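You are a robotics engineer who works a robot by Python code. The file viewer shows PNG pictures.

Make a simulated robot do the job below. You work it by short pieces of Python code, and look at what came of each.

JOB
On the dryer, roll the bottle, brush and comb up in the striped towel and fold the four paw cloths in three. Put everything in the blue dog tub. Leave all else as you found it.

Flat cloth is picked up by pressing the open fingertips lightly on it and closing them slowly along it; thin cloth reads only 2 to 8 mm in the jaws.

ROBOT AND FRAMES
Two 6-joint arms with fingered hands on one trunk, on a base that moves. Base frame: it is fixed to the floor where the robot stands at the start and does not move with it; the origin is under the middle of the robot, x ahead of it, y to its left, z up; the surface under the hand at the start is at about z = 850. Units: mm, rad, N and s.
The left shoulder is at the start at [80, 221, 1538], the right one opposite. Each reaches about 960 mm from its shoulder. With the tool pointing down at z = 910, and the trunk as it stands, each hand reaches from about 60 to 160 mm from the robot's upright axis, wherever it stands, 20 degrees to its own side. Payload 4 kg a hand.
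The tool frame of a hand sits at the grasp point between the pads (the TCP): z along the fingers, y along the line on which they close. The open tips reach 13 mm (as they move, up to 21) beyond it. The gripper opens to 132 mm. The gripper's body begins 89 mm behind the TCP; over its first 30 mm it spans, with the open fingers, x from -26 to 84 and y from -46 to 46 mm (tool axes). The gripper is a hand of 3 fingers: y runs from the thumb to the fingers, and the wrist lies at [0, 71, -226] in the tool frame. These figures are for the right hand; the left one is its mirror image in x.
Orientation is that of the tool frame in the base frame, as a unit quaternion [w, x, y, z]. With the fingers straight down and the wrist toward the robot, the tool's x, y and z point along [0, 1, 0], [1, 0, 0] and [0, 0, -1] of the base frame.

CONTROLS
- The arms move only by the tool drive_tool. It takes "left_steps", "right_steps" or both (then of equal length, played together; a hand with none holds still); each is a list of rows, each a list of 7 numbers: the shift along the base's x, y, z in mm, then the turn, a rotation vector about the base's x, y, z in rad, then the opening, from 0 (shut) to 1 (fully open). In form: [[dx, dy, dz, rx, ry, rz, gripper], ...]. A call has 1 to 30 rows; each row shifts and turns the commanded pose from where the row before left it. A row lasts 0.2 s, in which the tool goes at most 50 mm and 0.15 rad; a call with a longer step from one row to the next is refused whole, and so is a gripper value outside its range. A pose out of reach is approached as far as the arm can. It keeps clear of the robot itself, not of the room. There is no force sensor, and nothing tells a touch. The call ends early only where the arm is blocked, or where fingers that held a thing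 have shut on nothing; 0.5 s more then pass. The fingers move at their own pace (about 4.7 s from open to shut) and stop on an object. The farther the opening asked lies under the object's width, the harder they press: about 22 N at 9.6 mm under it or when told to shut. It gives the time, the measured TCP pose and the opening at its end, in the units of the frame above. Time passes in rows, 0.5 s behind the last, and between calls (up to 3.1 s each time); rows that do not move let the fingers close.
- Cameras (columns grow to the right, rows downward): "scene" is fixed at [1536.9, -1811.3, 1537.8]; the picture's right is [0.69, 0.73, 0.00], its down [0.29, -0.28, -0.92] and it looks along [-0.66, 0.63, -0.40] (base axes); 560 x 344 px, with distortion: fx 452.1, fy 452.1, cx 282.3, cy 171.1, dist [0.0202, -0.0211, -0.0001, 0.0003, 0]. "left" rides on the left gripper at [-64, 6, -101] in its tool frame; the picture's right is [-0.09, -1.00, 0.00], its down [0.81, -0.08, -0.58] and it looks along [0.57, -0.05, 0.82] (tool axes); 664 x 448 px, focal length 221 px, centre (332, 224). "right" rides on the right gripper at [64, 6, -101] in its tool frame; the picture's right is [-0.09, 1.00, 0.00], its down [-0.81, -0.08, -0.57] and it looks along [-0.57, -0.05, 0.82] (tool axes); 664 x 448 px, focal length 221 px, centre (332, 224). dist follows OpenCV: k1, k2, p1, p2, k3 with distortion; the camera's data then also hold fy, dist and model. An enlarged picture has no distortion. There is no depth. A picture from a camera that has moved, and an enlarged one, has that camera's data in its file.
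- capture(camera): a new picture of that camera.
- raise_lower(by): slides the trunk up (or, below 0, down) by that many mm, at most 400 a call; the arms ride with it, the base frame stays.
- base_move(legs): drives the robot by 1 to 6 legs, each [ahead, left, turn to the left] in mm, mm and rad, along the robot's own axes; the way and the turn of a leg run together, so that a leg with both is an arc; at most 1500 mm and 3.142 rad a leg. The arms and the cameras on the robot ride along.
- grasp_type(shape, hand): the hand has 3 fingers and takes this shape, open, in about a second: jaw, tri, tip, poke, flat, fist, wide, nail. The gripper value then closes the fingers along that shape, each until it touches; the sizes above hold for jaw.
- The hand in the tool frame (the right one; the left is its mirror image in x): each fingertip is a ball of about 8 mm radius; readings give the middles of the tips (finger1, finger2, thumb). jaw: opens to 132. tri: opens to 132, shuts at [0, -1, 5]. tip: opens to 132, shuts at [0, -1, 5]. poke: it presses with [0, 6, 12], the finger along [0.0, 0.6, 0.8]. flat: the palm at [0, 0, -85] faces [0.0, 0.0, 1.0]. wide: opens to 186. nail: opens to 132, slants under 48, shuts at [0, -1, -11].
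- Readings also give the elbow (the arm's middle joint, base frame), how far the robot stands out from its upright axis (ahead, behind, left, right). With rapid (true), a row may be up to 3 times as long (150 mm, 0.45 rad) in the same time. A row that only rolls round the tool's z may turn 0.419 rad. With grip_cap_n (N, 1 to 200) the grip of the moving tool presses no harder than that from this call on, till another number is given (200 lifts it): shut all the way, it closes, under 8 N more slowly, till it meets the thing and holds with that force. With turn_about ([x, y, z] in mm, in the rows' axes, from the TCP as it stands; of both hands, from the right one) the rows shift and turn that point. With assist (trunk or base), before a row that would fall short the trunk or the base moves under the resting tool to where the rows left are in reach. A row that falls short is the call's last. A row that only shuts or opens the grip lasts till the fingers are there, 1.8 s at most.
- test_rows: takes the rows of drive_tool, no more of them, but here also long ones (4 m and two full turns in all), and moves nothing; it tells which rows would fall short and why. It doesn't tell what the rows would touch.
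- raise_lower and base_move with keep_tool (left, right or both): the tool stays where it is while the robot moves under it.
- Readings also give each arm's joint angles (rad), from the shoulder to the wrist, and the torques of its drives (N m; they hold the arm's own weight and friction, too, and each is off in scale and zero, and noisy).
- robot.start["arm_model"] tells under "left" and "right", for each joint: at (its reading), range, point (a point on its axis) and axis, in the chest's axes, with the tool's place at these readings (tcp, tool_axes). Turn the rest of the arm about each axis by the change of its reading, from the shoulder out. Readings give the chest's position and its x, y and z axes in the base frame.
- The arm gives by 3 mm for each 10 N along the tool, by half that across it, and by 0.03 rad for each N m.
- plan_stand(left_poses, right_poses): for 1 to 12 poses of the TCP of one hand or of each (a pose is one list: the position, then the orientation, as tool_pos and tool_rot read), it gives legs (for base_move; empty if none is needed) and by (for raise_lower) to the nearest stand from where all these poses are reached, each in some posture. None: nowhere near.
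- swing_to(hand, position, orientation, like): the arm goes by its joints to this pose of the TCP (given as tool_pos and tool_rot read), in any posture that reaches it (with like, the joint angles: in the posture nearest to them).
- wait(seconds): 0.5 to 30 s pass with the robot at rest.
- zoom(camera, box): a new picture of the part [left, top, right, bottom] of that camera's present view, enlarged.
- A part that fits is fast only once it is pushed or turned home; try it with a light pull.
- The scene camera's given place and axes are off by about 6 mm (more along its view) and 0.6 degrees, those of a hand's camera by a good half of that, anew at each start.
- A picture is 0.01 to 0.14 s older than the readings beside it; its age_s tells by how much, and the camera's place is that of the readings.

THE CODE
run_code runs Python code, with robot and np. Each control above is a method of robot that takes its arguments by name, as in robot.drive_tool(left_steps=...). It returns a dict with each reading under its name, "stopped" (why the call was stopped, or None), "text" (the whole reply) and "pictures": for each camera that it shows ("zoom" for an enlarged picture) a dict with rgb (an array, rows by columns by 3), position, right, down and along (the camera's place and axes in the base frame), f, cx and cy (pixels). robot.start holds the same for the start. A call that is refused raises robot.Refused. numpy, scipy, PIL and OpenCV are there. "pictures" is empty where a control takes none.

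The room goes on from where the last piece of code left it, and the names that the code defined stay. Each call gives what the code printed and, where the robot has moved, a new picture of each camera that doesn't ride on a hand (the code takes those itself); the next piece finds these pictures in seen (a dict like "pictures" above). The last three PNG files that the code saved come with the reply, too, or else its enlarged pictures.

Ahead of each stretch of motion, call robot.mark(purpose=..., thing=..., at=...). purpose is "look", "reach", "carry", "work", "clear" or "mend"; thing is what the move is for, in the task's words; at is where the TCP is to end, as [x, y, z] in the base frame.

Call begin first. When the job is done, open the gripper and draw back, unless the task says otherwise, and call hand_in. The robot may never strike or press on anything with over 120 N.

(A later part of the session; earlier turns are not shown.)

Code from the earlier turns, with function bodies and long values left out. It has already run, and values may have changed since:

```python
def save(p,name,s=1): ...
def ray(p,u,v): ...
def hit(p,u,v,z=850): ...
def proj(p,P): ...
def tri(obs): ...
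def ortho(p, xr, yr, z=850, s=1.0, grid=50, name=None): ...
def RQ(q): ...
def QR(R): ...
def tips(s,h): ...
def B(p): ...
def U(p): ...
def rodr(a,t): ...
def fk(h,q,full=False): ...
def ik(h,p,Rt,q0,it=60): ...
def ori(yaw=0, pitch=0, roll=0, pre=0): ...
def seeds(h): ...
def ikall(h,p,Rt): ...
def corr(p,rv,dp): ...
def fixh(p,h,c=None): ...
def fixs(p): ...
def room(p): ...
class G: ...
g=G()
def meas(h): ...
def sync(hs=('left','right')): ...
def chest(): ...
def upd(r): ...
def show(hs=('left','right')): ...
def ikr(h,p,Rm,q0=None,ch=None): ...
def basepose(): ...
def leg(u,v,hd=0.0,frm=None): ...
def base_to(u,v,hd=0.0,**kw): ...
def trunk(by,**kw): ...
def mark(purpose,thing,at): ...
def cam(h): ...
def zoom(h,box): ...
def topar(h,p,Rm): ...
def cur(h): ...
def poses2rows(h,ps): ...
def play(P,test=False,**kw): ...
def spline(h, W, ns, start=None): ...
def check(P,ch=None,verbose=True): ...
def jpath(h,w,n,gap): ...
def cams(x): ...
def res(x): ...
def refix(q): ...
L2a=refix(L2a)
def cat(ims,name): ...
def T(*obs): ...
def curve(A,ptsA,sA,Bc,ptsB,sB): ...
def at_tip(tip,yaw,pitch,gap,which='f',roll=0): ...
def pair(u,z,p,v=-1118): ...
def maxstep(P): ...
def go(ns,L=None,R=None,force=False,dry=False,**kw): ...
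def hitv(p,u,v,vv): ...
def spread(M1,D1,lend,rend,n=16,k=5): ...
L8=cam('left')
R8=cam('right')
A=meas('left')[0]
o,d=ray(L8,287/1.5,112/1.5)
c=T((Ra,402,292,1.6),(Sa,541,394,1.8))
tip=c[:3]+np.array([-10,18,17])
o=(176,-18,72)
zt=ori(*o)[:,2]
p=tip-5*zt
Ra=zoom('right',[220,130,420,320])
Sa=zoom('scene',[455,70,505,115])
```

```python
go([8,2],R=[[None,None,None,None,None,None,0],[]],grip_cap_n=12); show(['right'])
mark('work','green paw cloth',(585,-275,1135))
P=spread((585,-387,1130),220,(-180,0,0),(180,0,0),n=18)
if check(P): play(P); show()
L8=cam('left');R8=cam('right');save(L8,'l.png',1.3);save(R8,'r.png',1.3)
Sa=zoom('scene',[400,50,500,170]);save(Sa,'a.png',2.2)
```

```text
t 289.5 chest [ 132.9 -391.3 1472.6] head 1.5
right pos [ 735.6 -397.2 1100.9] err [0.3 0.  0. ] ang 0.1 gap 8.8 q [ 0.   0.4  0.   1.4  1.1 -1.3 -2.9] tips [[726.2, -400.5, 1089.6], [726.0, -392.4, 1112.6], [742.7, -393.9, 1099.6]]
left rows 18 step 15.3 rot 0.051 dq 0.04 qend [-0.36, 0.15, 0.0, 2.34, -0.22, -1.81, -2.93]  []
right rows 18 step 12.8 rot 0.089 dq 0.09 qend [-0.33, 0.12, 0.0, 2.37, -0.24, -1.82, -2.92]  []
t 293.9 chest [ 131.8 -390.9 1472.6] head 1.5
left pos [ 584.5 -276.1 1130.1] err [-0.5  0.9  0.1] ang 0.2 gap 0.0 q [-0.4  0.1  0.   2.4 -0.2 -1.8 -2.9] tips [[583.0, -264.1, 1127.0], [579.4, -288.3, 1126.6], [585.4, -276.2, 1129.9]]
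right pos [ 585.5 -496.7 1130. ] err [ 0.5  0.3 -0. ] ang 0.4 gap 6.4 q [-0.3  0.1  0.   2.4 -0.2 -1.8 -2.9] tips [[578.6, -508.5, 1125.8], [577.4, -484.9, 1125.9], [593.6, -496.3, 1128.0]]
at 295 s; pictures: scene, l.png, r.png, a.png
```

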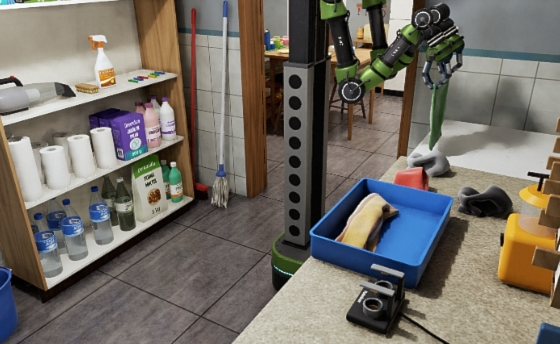

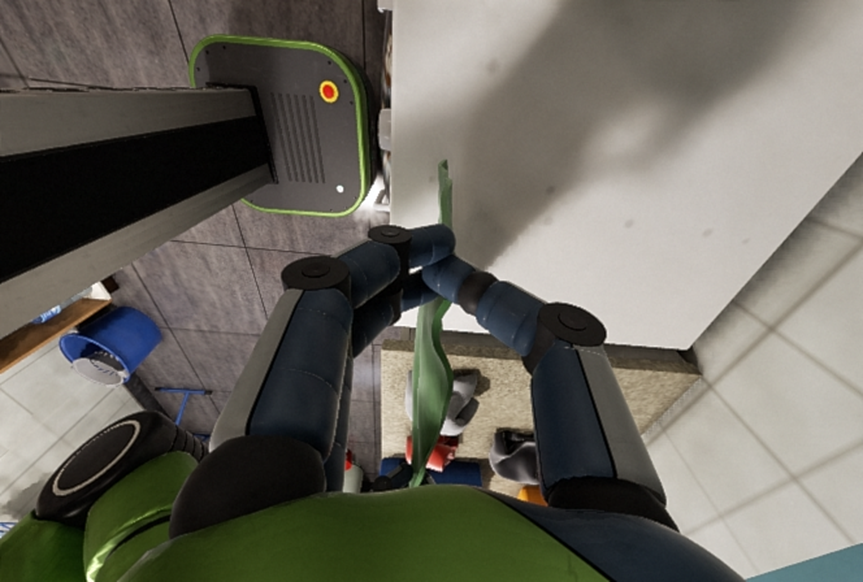

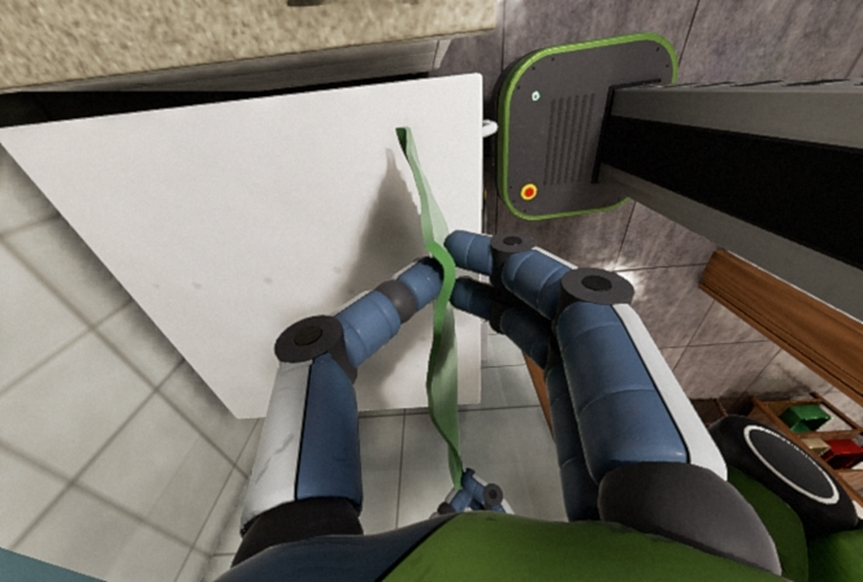

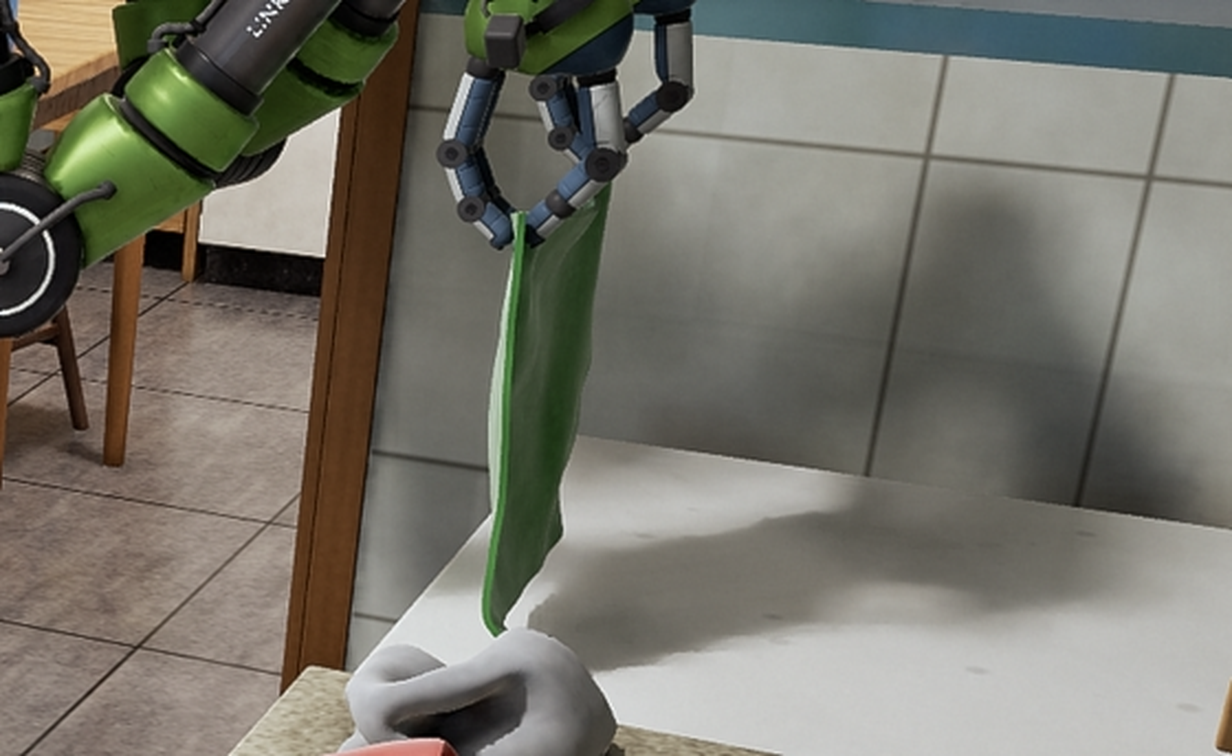

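```python
BR=T((R8,403,129,1.3),(Sa,497,636,2.2)); BL=T((L8,444,161,1.3),(Sa,562,535,2.2)); print(BR,BL,T((R8,436,243,1.3),(Sa,519,213,2.2)))
base_to(48,-391,0); show()
dz=float(np.clip(BR[2]-BL[2],0,30)); print(dz)
cl=cur('left'); cr=cur('right'); vl,vr=-279,-499
LW=[[498,vl,1078,-180,0,0],[590,vl,1050,-180,-5],[655,vl,995,-180,-12],[702,vl,945,-180,-20]]
RW=[[498,vr,1078-dz,180,0,0],[590-0.2*dz,vr,1050-dz,180,-5],[655-0.4*dz,vr,995-0.9*dz,180,-12],[702-0.55*dz,vr,945-0.85*dz,180,-20]]
go([6,5,4,4],L=LW,R=RW); show()
L8=cam('left');R8=cam('right');save(L8,'l.png',1.3);save(R8,'r.png',1.3)
Sa=zoom('scene',[400,100,500,180]);save(Sa,'a.png',2)
```

```text
[ 613.4 -532.   892.     2.3] [ 593.5 -281.3  873.5    1.6] [ 588.4 -518.1 1142.7    0.4]
t 297.5 chest [  55.3 -391.2 1472.6] head -0.2
left pos [ 511.2 -290.6 1129.3] err [0. 0. 0.] ang 0.0 gap 0.0 q [-0.4  0.1  0.   2.4 -0.2 -1.8 -2.9] tips [[510.1, -278.5, 1126.2], [505.8, -302.6, 1125.9], [512.1, -290.7, 1129.1]]
right pos [ 505.1 -510.7 1129.6] err [0. 0. 0.] ang 0.0 gap 6.4 q [-0.3  0.1  0.   2.4 -0.2 -1.8 -2.9] tips [[497.8, -522.3, 1125.3], [497.3, -498.6, 1125.5], [513.2, -510.6, 1127.6]]
18.5
t 302.0 chest [  54.7 -391.2 1472.6] head -0.2
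left pos [ 699.7 -279.1  946.3] err [-2.3 -0.1  1.3] ang 0.3 gap 0.0 q [-0.2  0.6  0.   1.1 -0.1 -1.3 -3. ] tips [[697.2, -267.1, 943.9], [693.7, -291.3, 944.7], [700.4, -279.2, 945.8]]
right pos [ 688.9 -499.   930.3] err [-2.9 -0.   1. ] ang 0.3 gap 6.2 q [-0.2  0.6  0.   1.1 -0.1 -1.3 -2.9] tips [[681.0, -510.8, 928.5], [679.9, -487.2, 929.2], [695.9, -498.6, 925.7]]
at 302 s; pictures: scene, l.png, r.png, a.png
```

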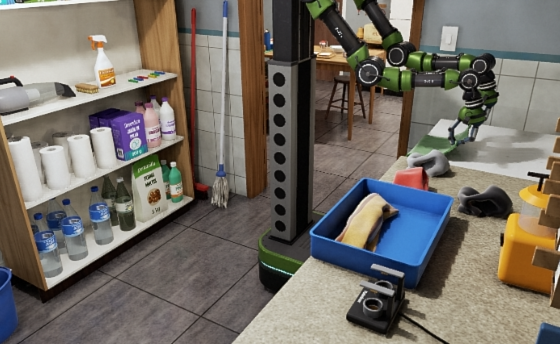

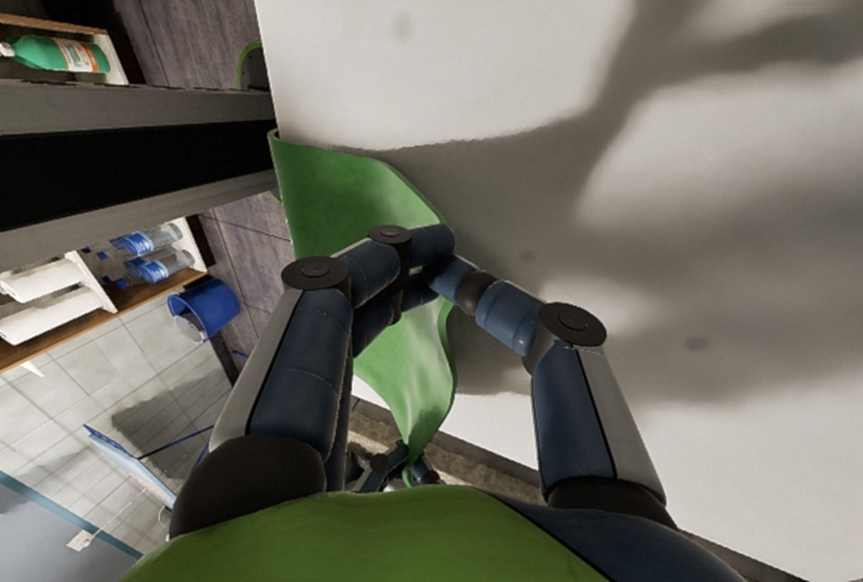

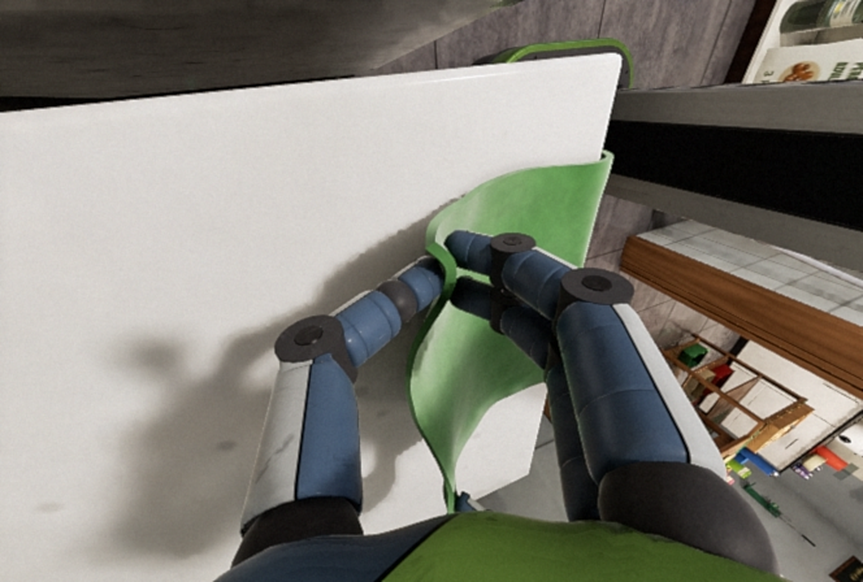

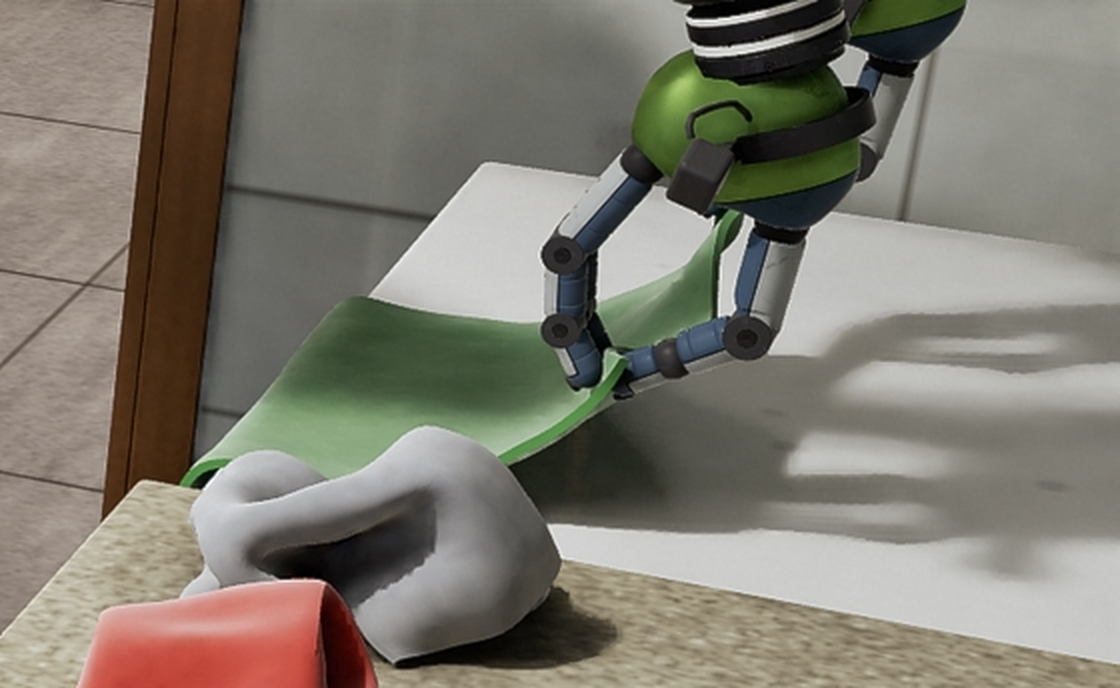

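```python
La=zoom('left',[180,80,300,180]);Ra=zoom('right',[400,90,520,190]);save(La,'l.png',1.4);save(Ra,'r.png',1.4)
Sa=zoom('scene',[402,128,452,165]);save(Sa,'a.png',1.8)
```

```text
at 302 s; pictures: l.png, r.png, a.png
```

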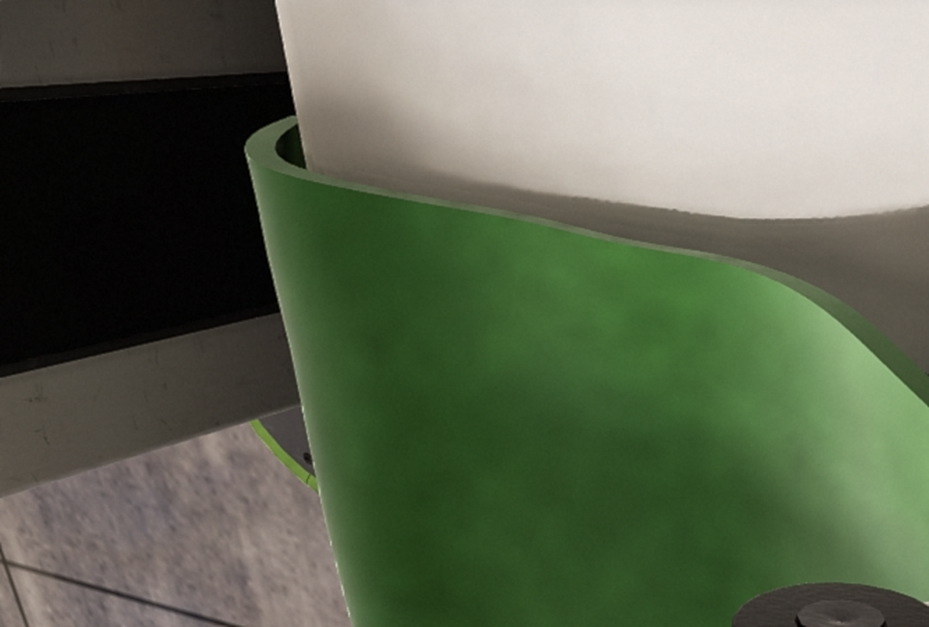

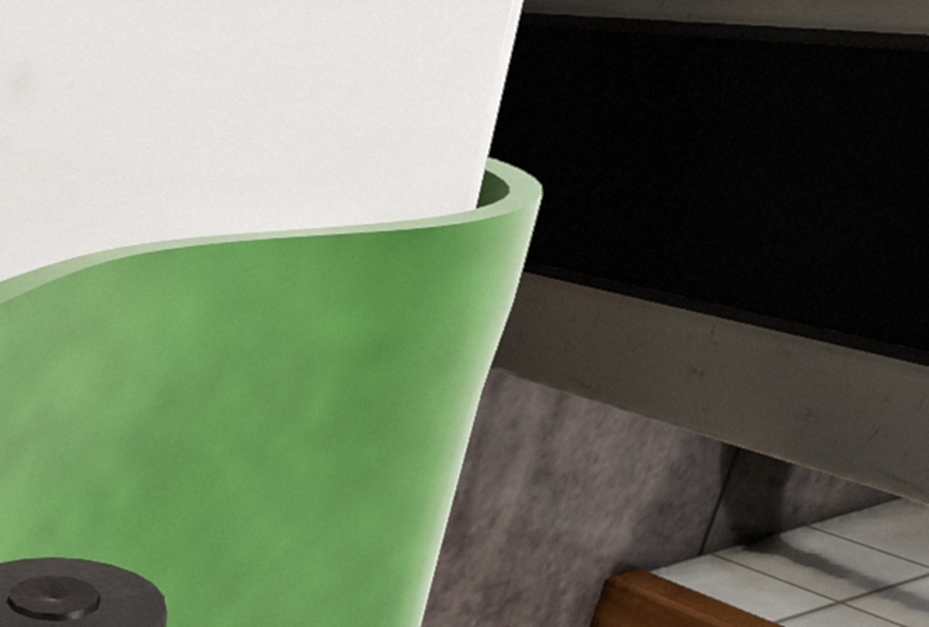

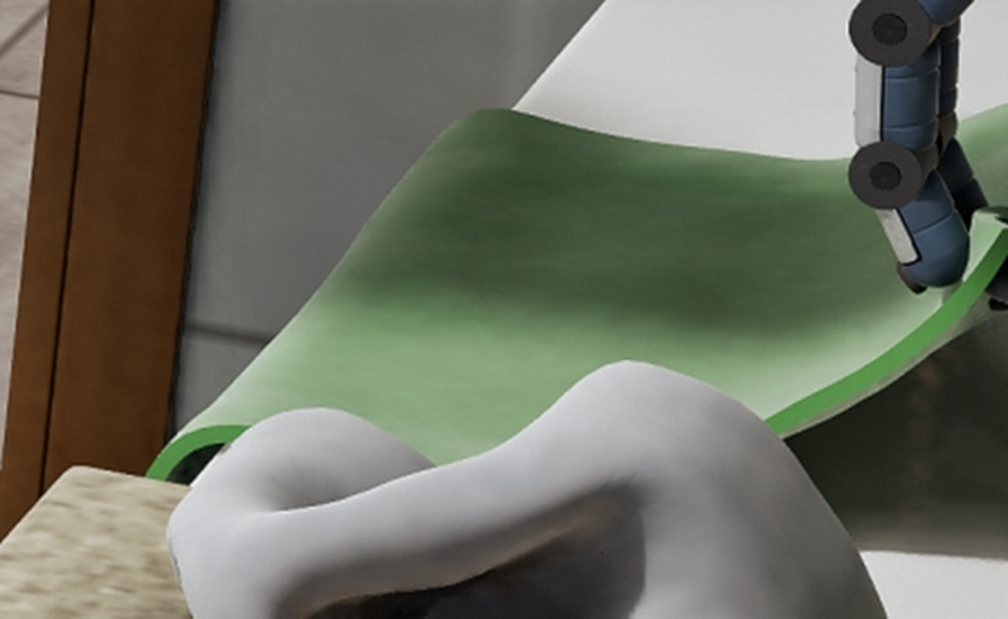

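```python
go([5],L=[[735,vl,908,-180,-25]],R=[[721,vr,897,180,-25]]); show()
L8=cam('left');R8=cam('right');save(L8,'l.png',1.5);save(R8,'r.png',1.5)
Sa=zoom('scene',[400,120,480,175]);save(Sa,'a.png',2)
```

```text
t 305.1 chest [  55.5 -391.1 1472.6] head -0.2
left pos [ 734.5 -279.6  907.6] err [-0.5 -0.6 -0.4] ang 0.3 gap 0.0 q [-0.2  0.9  0.   0.4 -0.1 -1.  -3. ] tips [[731.8, -267.6, 905.4], [728.3, -291.8, 906.6], [735.2, -279.7, 907.0]]
right pos [ 719.2 -499.   898.1] err [-1.8  0.   1.1] ang 0.4 gap 6.2 q [-0.2  0.8  0.   0.6 -0.1 -1.1 -2.9] tips [[711.1, -510.8, 897.0], [710.2, -487.2, 897.8], [725.7, -498.6, 892.9]]
at 305 s; pictures: scene, l.png, r.png, a.png
```

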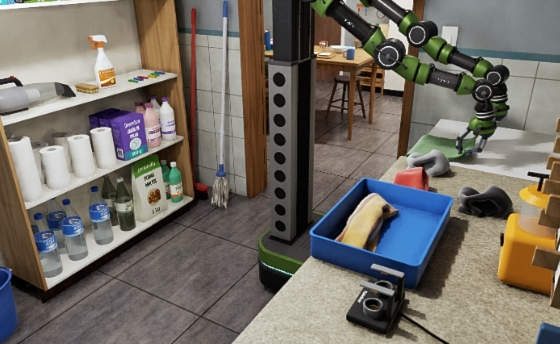

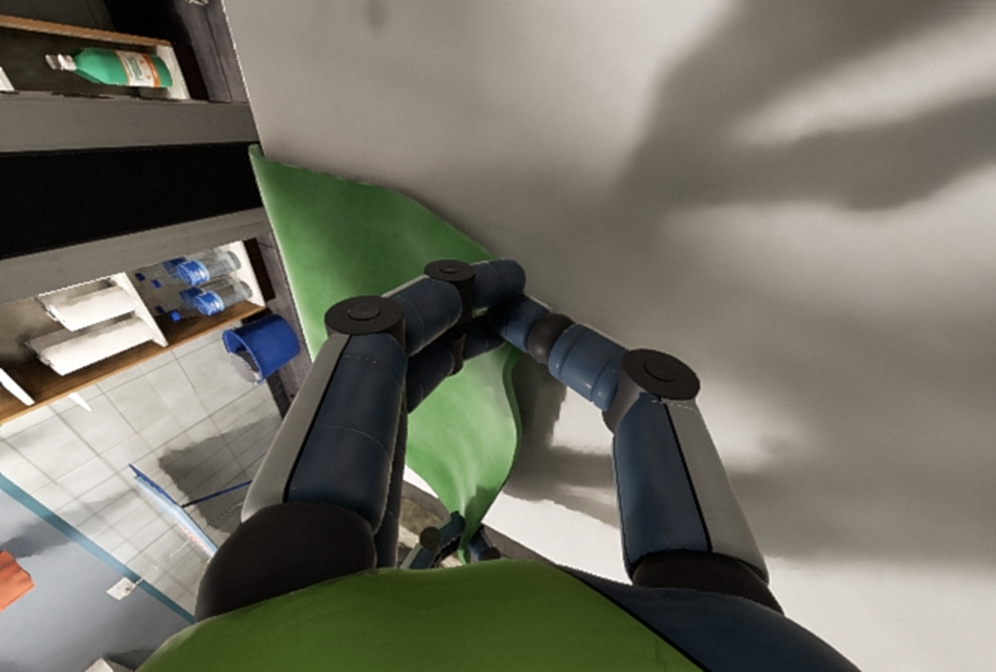

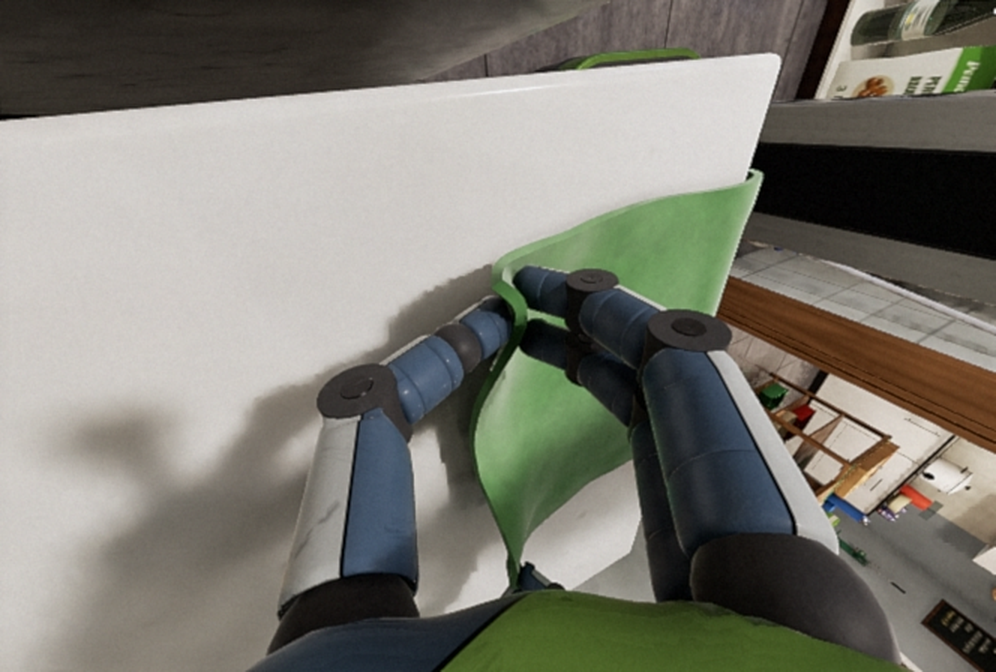

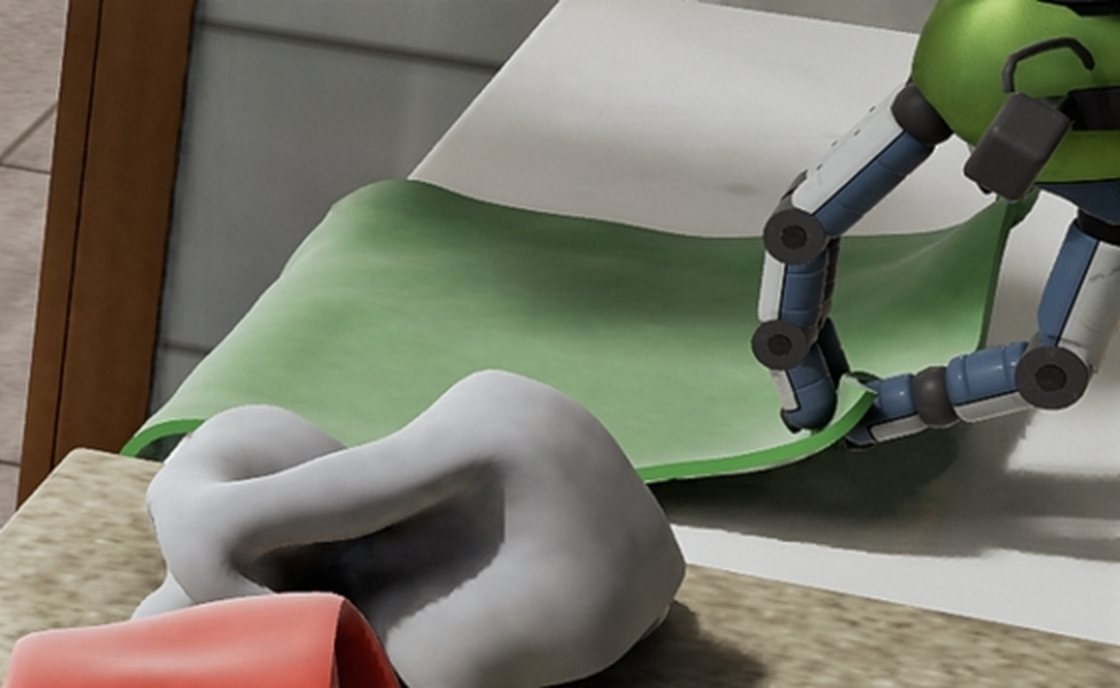

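```python
print(hit(L8,252/1.5,150/1.5,850),hit(R8,763/1.5,176/1.5,850))
LW=[[716,vl,936,-180,-10],[668,vl,947,-180,10],[620,vl,922,-180,27],[591,vl,880,-180,36]]
RW=[[707,vr,922,180,-10],[672,vr,930,180,10],[633,vr,911,180,27],[607,vr,878,180,36]]
go([4,4,4,4],L=LW,R=RW); show()
L8=cam('left');R8=cam('right');save(L8,'l.png',1.5);save(R8,'r.png',1.5)
Sa=zoom('scene',[400,120,480,175]);save(Sa,'a.png',2)
```

```text
[ 519.5 -256.9  850. ] [ 513.  -509.2  850. ]
t 309.7 chest [  51.5 -391.1 1472.6] head -0.2
left pos [ 588.4 -279.2  881.4] err [-2.6 -0.2  1.4] ang 0.1 gap 0.0 q [-0.4 -0.2  0.   1.7 -1.2 -0.4 -1.9] tips [[588.4, -267.0, 877.4], [585.7, -291.9, 874.7], [589.2, -279.3, 881.8]]
right pos [ 604.6 -499.4  878.7] err [-2.4 -0.4  0.7] ang 0.1 gap 6.2 q [-0.4 -0.2  0.   1.6 -1.2 -0.4 -1.9] tips [[601.5, -511.2, 871.2], [600.8, -487.6, 871.5], [612.3, -499.0, 881.9]]
at 310 s; pictures: scene, l.png, r.png, a.png
```

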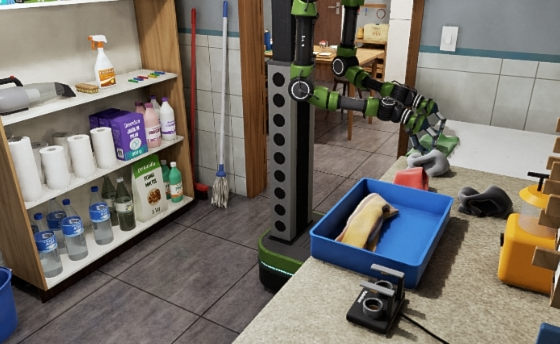

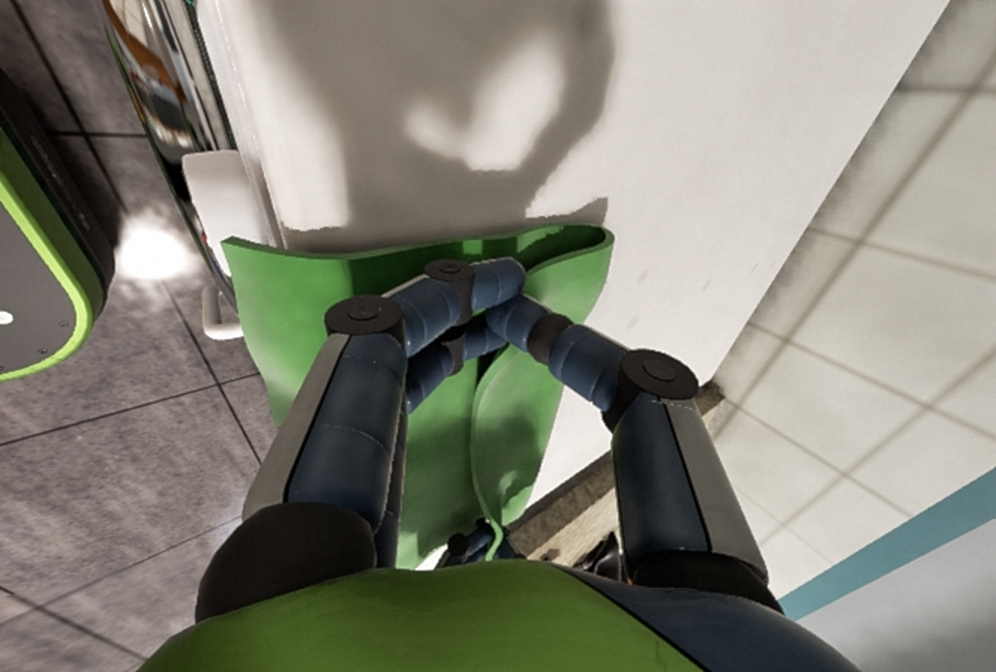

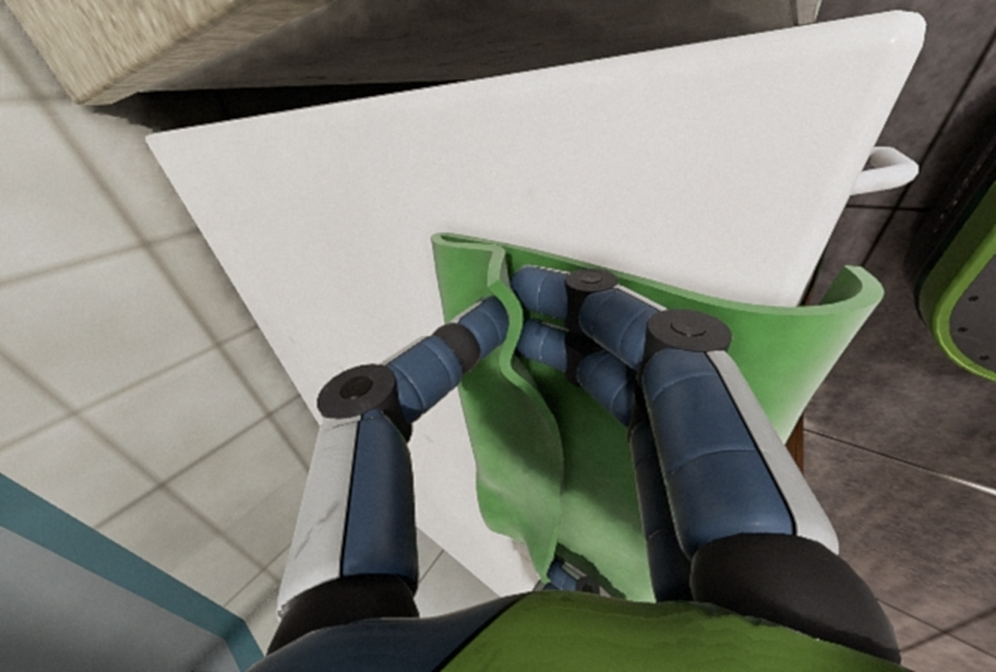

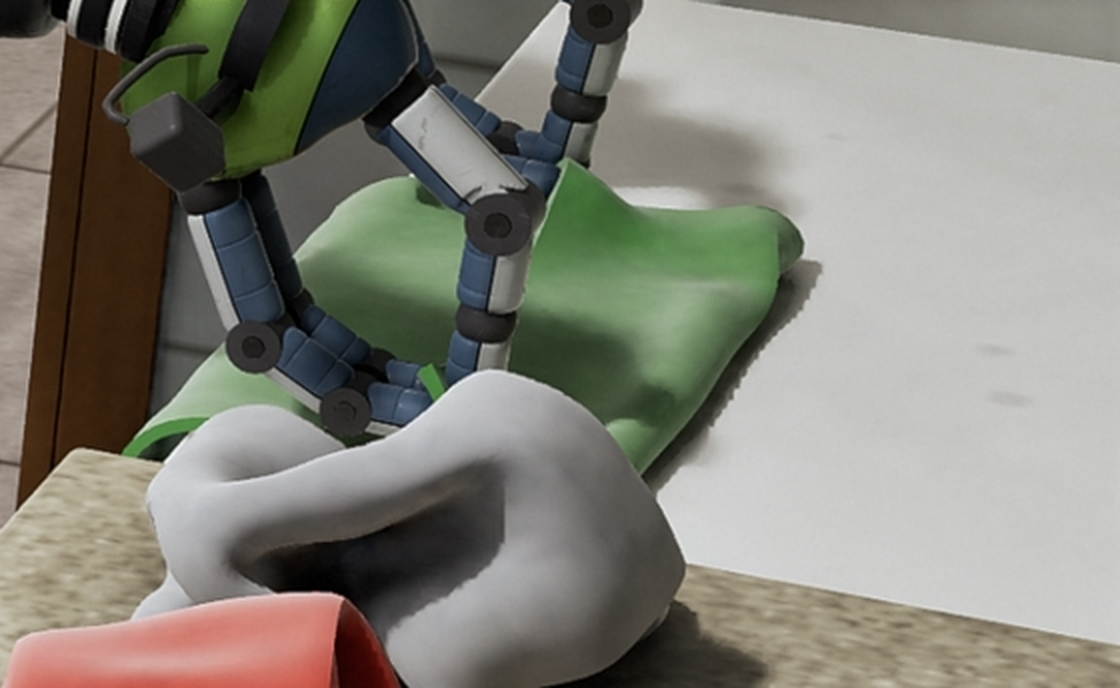

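```python
print('fold L',hit(L8,613/1.5,238/1.5,858),T((L8,613,238,1.5),(Sa,803,240,2)),'fold R',hit(R8,431/1.5,240/1.5,857))
print('edge mid',hit(L8,472/1.5,430/1.5,862),hit(R8,563/1.5,470/1.5,862))
for z in (850,840,830,820): print(z,hit(L8,226/1.5,240/1.5,z),hit(R8,850/1.5,268/1.5,z),hit(R8,882/1.5,293/1.5,z))
print('side at edge',hit(L8,290/1.5,252/1.5,853),hit(R8,800/1.5,310/1.5,853),hit(L8,400/1.5,252/1.5,853),hit(R8,650/1.5,280/1.5,853))
```

```text
fold L [ 673.9 -268.9  858. ] [ 667.3 -266.5  862.6    0.2] fold R [ 666.3 -514.2  857. ]
edge mid [ 588.7 -368.   862. ] [ 592. -393.  862.]
850 [ 511.9 -252.5  850. ] [ 521.4 -522.4  850. ] [ 513.7 -517.2  850. ]
840 [ 511.3 -255.8  840. ] [ 519.4 -518.7  840. ] [ 510.9 -513.   840. ]
830 [ 510.8 -259.2  830. ] [ 517.3 -515.   830. ] [ 508.2 -508.8  830. ]
820 [ 510.2 -262.5  820. ] [ 515.3 -511.2  820. ] [ 505.4 -504.6  820. ]
side at edge [ 525.5 -256.7  853. ] [ 527.1 -510.3  853. ] [ 558.3 -261.6  853. ] [ 566.6 -511.4  853. ]
at 310 s; pictures: none, as the robot has not moved
```

```python
mark('clear','green paw cloth',(540,-285,905))
go([4,7],L=[[586,vl,884,-180,34,0,22],[540,-285,915,-180,25,0,62]],R=[[600,vr,882,180,34,0,26],[540,-483,915,180,25,0,62]],grip_cap_n=12); show()
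L8=cam('left');R8=cam('right');save(L8,'l.png',1.5);save(R8,'r.png',1.5)
Sa=zoom('scene',[400,120,480,175]);save(Sa,'a.png',2)
```

```text
t 312.4 chest [  51.2 -391.1 1472.6] head -0.2
left pos [ 537.3 -285.4  916.2] err [-2.7 -0.4  1.2] ang 0.3 gap 61.2 q [-0.4 -0.3  0.   1.9 -0.7 -0.7 -2.4] tips [[505.3, -273.3, 894.3], [505.0, -298.2, 896.4], [574.7, -285.2, 928.8]]
right pos [ 537.6 -483.1  915.6] err [-2.4 -0.1  0.6] ang 0.3 gap 61.6 q [-0.5 -0.3  0.   1.9 -0.7 -0.7 -2.3] tips [[504.9, -495.4, 894.2], [504.2, -470.2, 893.9], [575.8, -483.2, 929.0]]
at 312 s; pictures: scene, l.png, r.png, a.png
```

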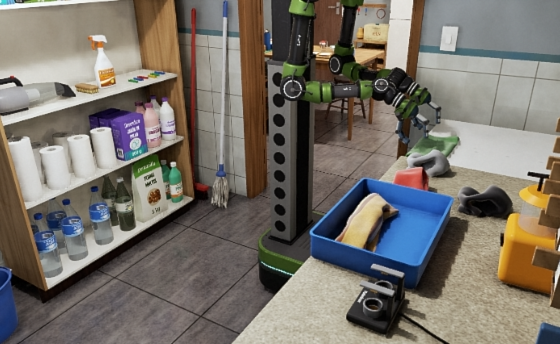

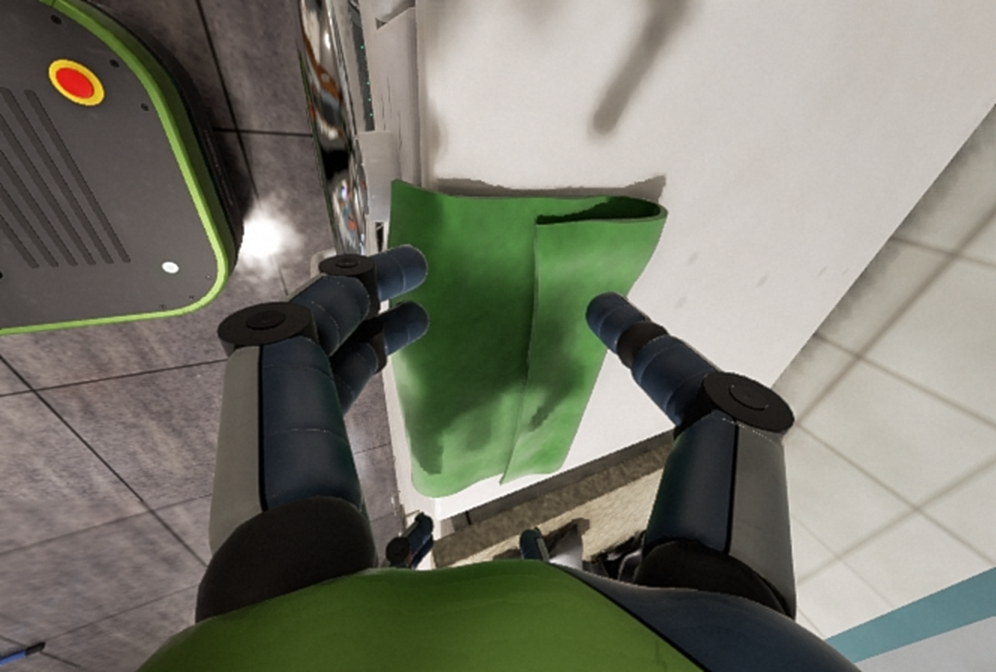

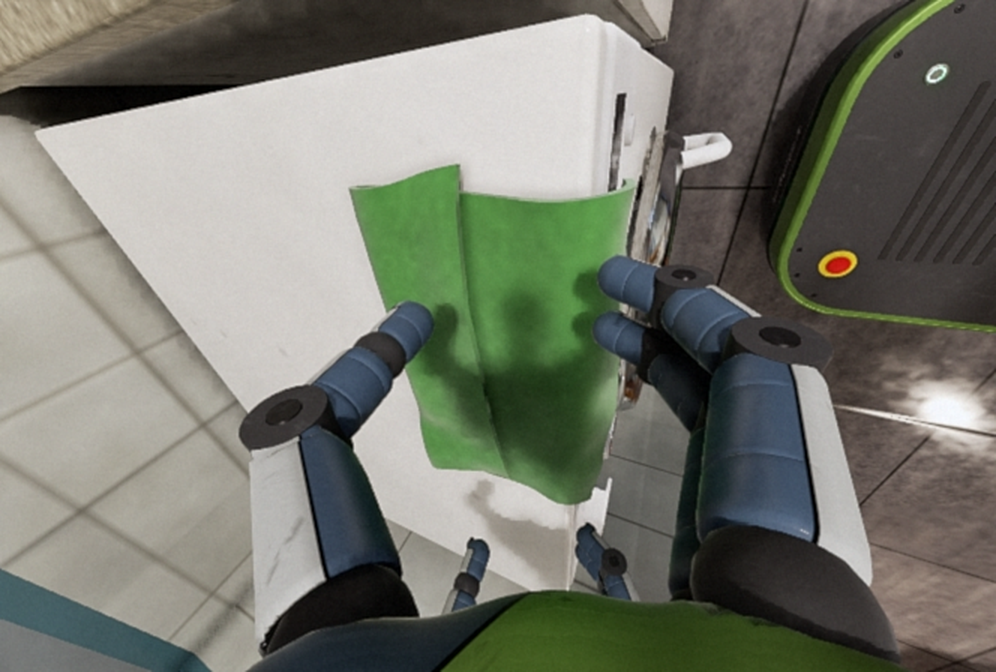

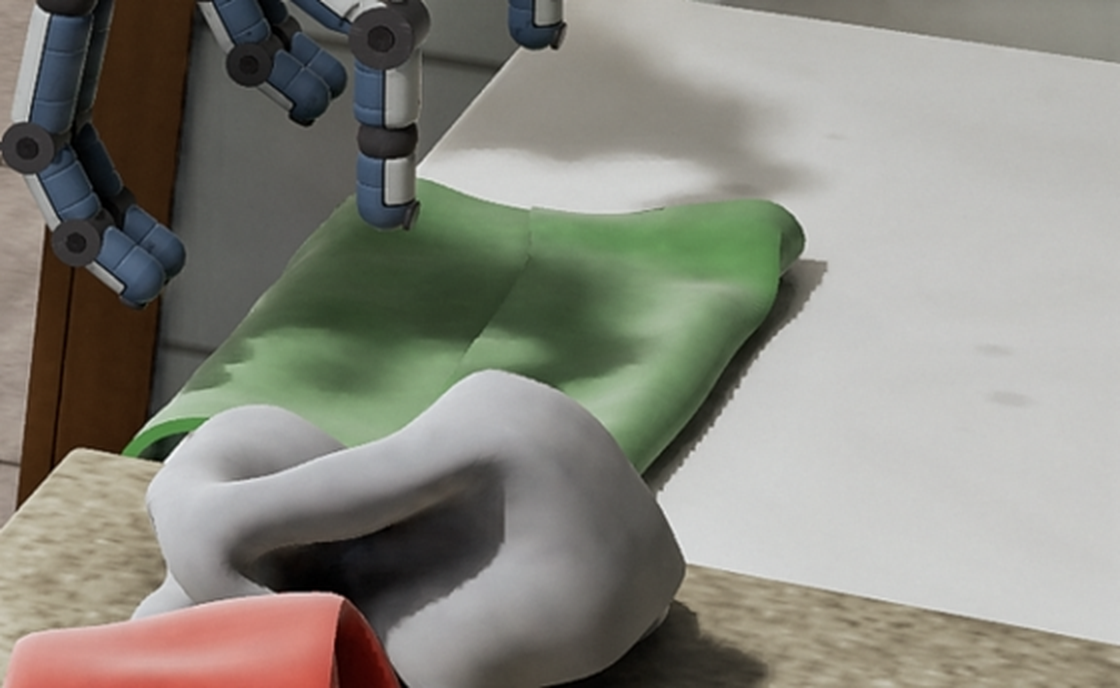

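```python
La=zoom('left',[225,90,325,160]);Ra=zoom('right',[370,90,470,160]);save(La,'l.png',1.5);save(Ra,'r.png',1.5)
a=ortho(L8,(480,700),(-560,-220),z=857,s=2,grid=20); b=ortho(R8,(480,700),(-560,-220),z=857,s=2,grid=20); cat([a,b],'a.png')
```

```text
at 312 s; pictures: l.png, r.png, a.png
```

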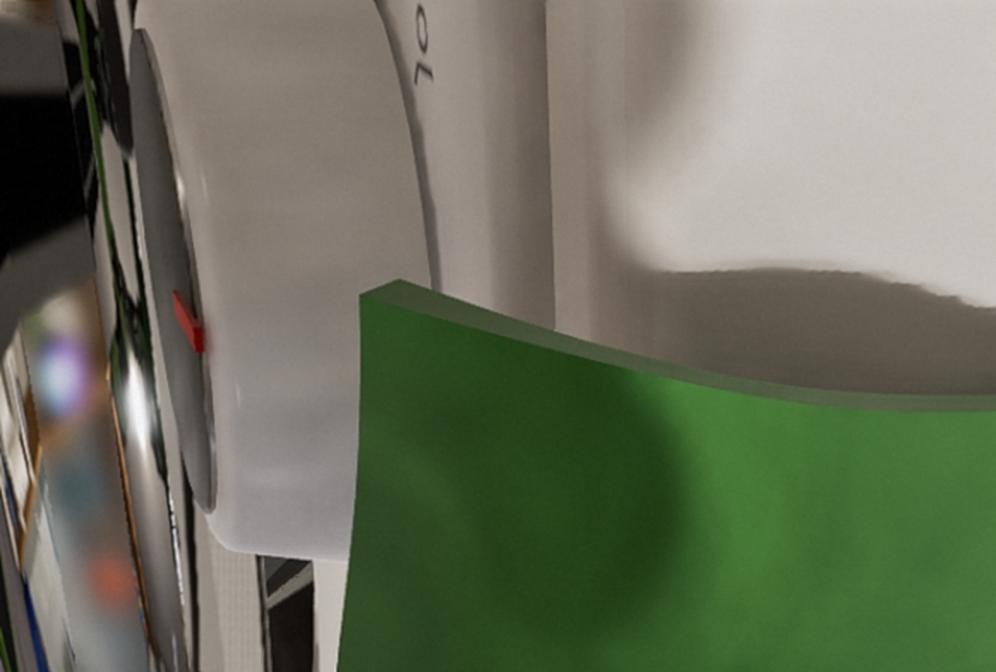

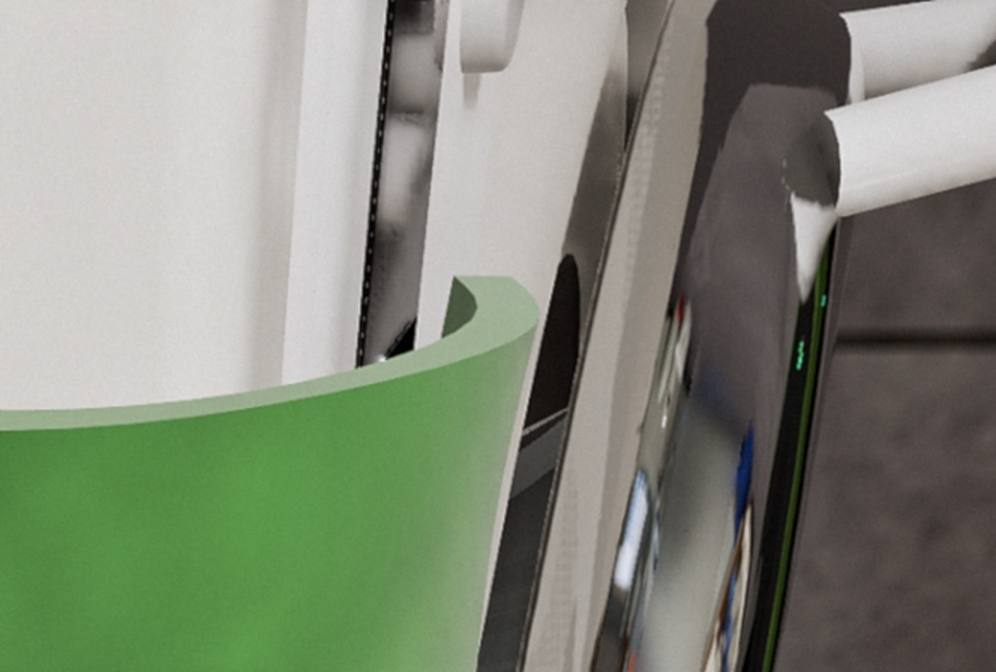

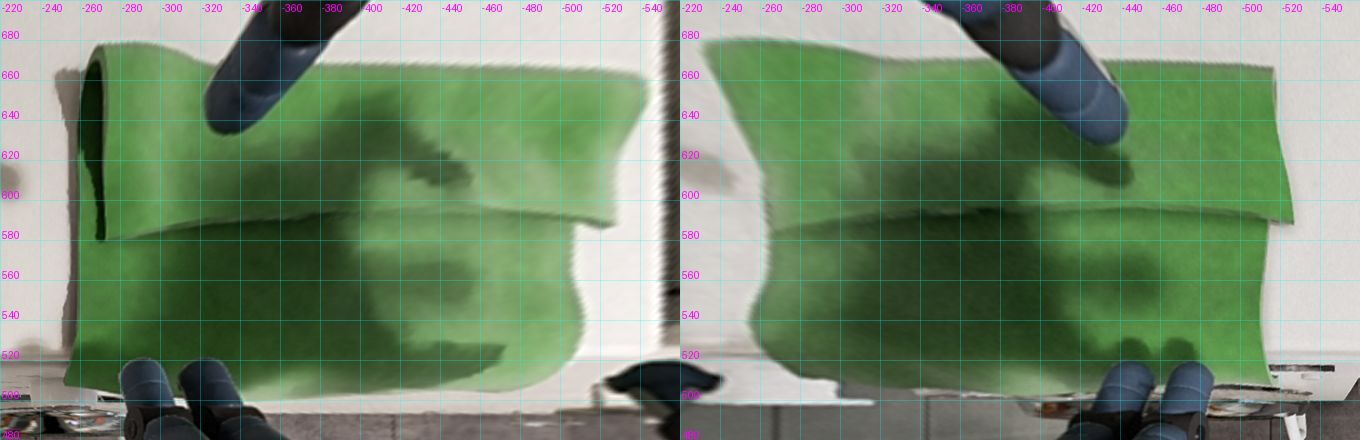

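```python
def hitu(p,u,v,uu):
    o,d=ray(p,u,v); return o+d*(uu-o[0])/d[0]
print('dial base',[hitu(La,u/1.5,v/1.5,527).round(0).tolist() for u,v in [(378,0),(415,150),(438,280)]])
for uu in (495,503,510): print('dial front',uu,[hitu(La,u/1.5,v/1.5,uu).round(0).tolist() for u,v in [(138,30),(195,270),(212,512),(160,300),(190,320)]])
print('dial',hitu(L8,357/1.5,132/1.5,503),hitu(L8,390/1.5,130/1.5,527))
print('button',hitu(R8,624/1.5,120/1.5,527),hitu(R8,624/1.5,143/1.5,527),'display',hitu(R8,617/1.5,93/1.5,527),hitu(R8,626/1.5,95/1.5,527))
print('front edge',hit(La,550/1.5,100/1.5,843),hit(Ra,300/1.5,100/1.5,843))
L2c=refix(L2a)
print(T((L2c,160,800,2),(La,178,330,1.5)))
print('Lcorner',[hitv(La,375/1.5,288/1.5,vv).round(0).tolist() for vv in (-253,-256,-259)],'Rcorner',[hitv(Ra,480/1.5,277/1.5,vv).round(0).tolist() for vv in (-507,-510,-513)])
```

```text
dial base [[527.0, -245.0, 761.0], [527.0, -256.0, 775.0], [527.0, -266.0, 782.0]]
dial front 495 [[495.0, -237.0, 870.0], [495.0, -246.0, 884.0], [495.0, -260.0, 878.0], [495.0, -252.0, 862.0], [495.0, -249.0, 879.0]]
dial front 503 [[503.0, -247.0, 779.0], [503.0, -262.0, 802.0], [503.0, -285.0, 791.0], [503.0, -272.0, 765.0], [503.0, -268.0, 793.0]]
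dial front 510 [[510.0, -256.0, 699.0], [510.0, -276.0, 731.0], [510.0, -307.0, 715.0], [510.0, -290.0, 681.0], [510.0, -284.0, 718.0]]
dial [ 503.  -242.4  789.1] [ 527.  -243.8  749.3]
button [ 527.  -532.9  758.6] [ 527.  -519.4  747.6] display [ 527.  -546.9  794.4] [ 527.  -545.3  760.7]
front edge [ 523.5 -242.6  843. ] [ 524.9 -527.4  843. ]
[ 503.2 -271.3  782.6    0.6]
Lcorner [[509.0, -253.0, 852.0], [512.0, -256.0, 837.0], [514.0, -259.0, 822.0]] Rcorner [[517.0, -507.0, 795.0], [516.0, -510.0, 811.0], [514.0, -513.0, 826.0]]
at 312 s; pictures: none, as the robot has not moved
```

```python
vl,vr=-286,-482
LW=[at_tip((484,vl,860),-180,27,88),at_tip((490,vl,827),-180,27,100),at_tip((513,vl,826),-180,27,100),at_tip((516,vl,862),-180,22,64)]
RW=[at_tip((484,vr,855),180,30,88),at_tip((491,vr,813),180,33,100),at_tip((514,vr,813),180,33,100),at_tip((516,vr,862),180,22,64)]
P=go([5,4,3,7],L=LW,R=RW,dry=True)
q=np.array(g.s['right_joint angles'])
for p,Rm,_ in P['right'][::2]:
    q,e,a=ikr('right',p,Rm,q); print(q.round(2).tolist())
```

```text
left rows 19 step 10.2 rot 0.019 dq 0.06 qend [-0.4, -0.22, 0.0, 1.8, -0.62, -0.63, -2.42]  []
right rows 19 step 12.3 rot 0.041 dq 0.14 qend [-0.45, -0.2, 0.0, 1.79, -0.67, -0.66, -2.36]  []
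[-0.48, -0.26, 0.0, 1.9, -0.72, -0.68, -2.33]
[-0.51, -0.29, 0.0, 1.87, -0.85, -0.63, -2.19]
[-0.53, -0.31, 0.0, 1.82, -1.01, -0.59, -2.02]
[-0.53, -0.3, 0.0, 1.73, -1.19, -0.54, -1.83]
[-0.52, -0.28, 0.0, 1.65, -1.3, -0.51, -1.71]
[-0.49, -0.24, 0.0, 1.62, -1.28, -0.49, -1.74]
[-0.48, -0.23, 0.0, 1.62, -1.23, -0.48, -1.79]
[-0.47, -0.22, 0.0, 1.69, -0.99, -0.52, -2.04]
[-0.45, -0.21, 0.0, 1.76, -0.76, -0.61, -2.28]
[-0.45, -0.2, 0.0, 1.79, -0.67, -0.66, -2.36]
at 312 s; pictures: none, as the robot has not moved
```

```python
mark('reach','green paw cloth',(548,-286,880))
go([5,4,3,7],L=LW,R=RW); show()
La=zoom('left',[200,100,460,330]);Ra=zoom('right',[210,100,470,330]);save(La,'l.png',1.5);save(Ra,'r.png',1.5)
Sa=zoom('scene',[400,120,470,172]);save(Sa,'a.png',2)
```

```text
t 316.8 chest [  51.4 -391.1 1472.6] head -0.2
left pos [ 549.1 -285.6  882. ] err [-2.1  0.4  0.4] ang 0.3 gap 62.3 q [-0.4 -0.2  0.   1.8 -0.6 -0.6 -2.4] tips [[512.9, -274.1, 861.3], [513.4, -297.5, 862.0], [586.2, -286.1, 892.5]]
right pos [ 548.3 -482.2  882.3] err [-2.9 -0.2  0.7] ang 0.2 gap 62.9 q [-0.5 -0.2  0.   1.8 -0.7 -0.7 -2.3] tips [[512.3, -494.1, 861.3], [511.8, -470.2, 862.0], [586.2, -481.7, 892.8]]
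at 317 s; pictures: scene, l.png, r.png, a.png
```

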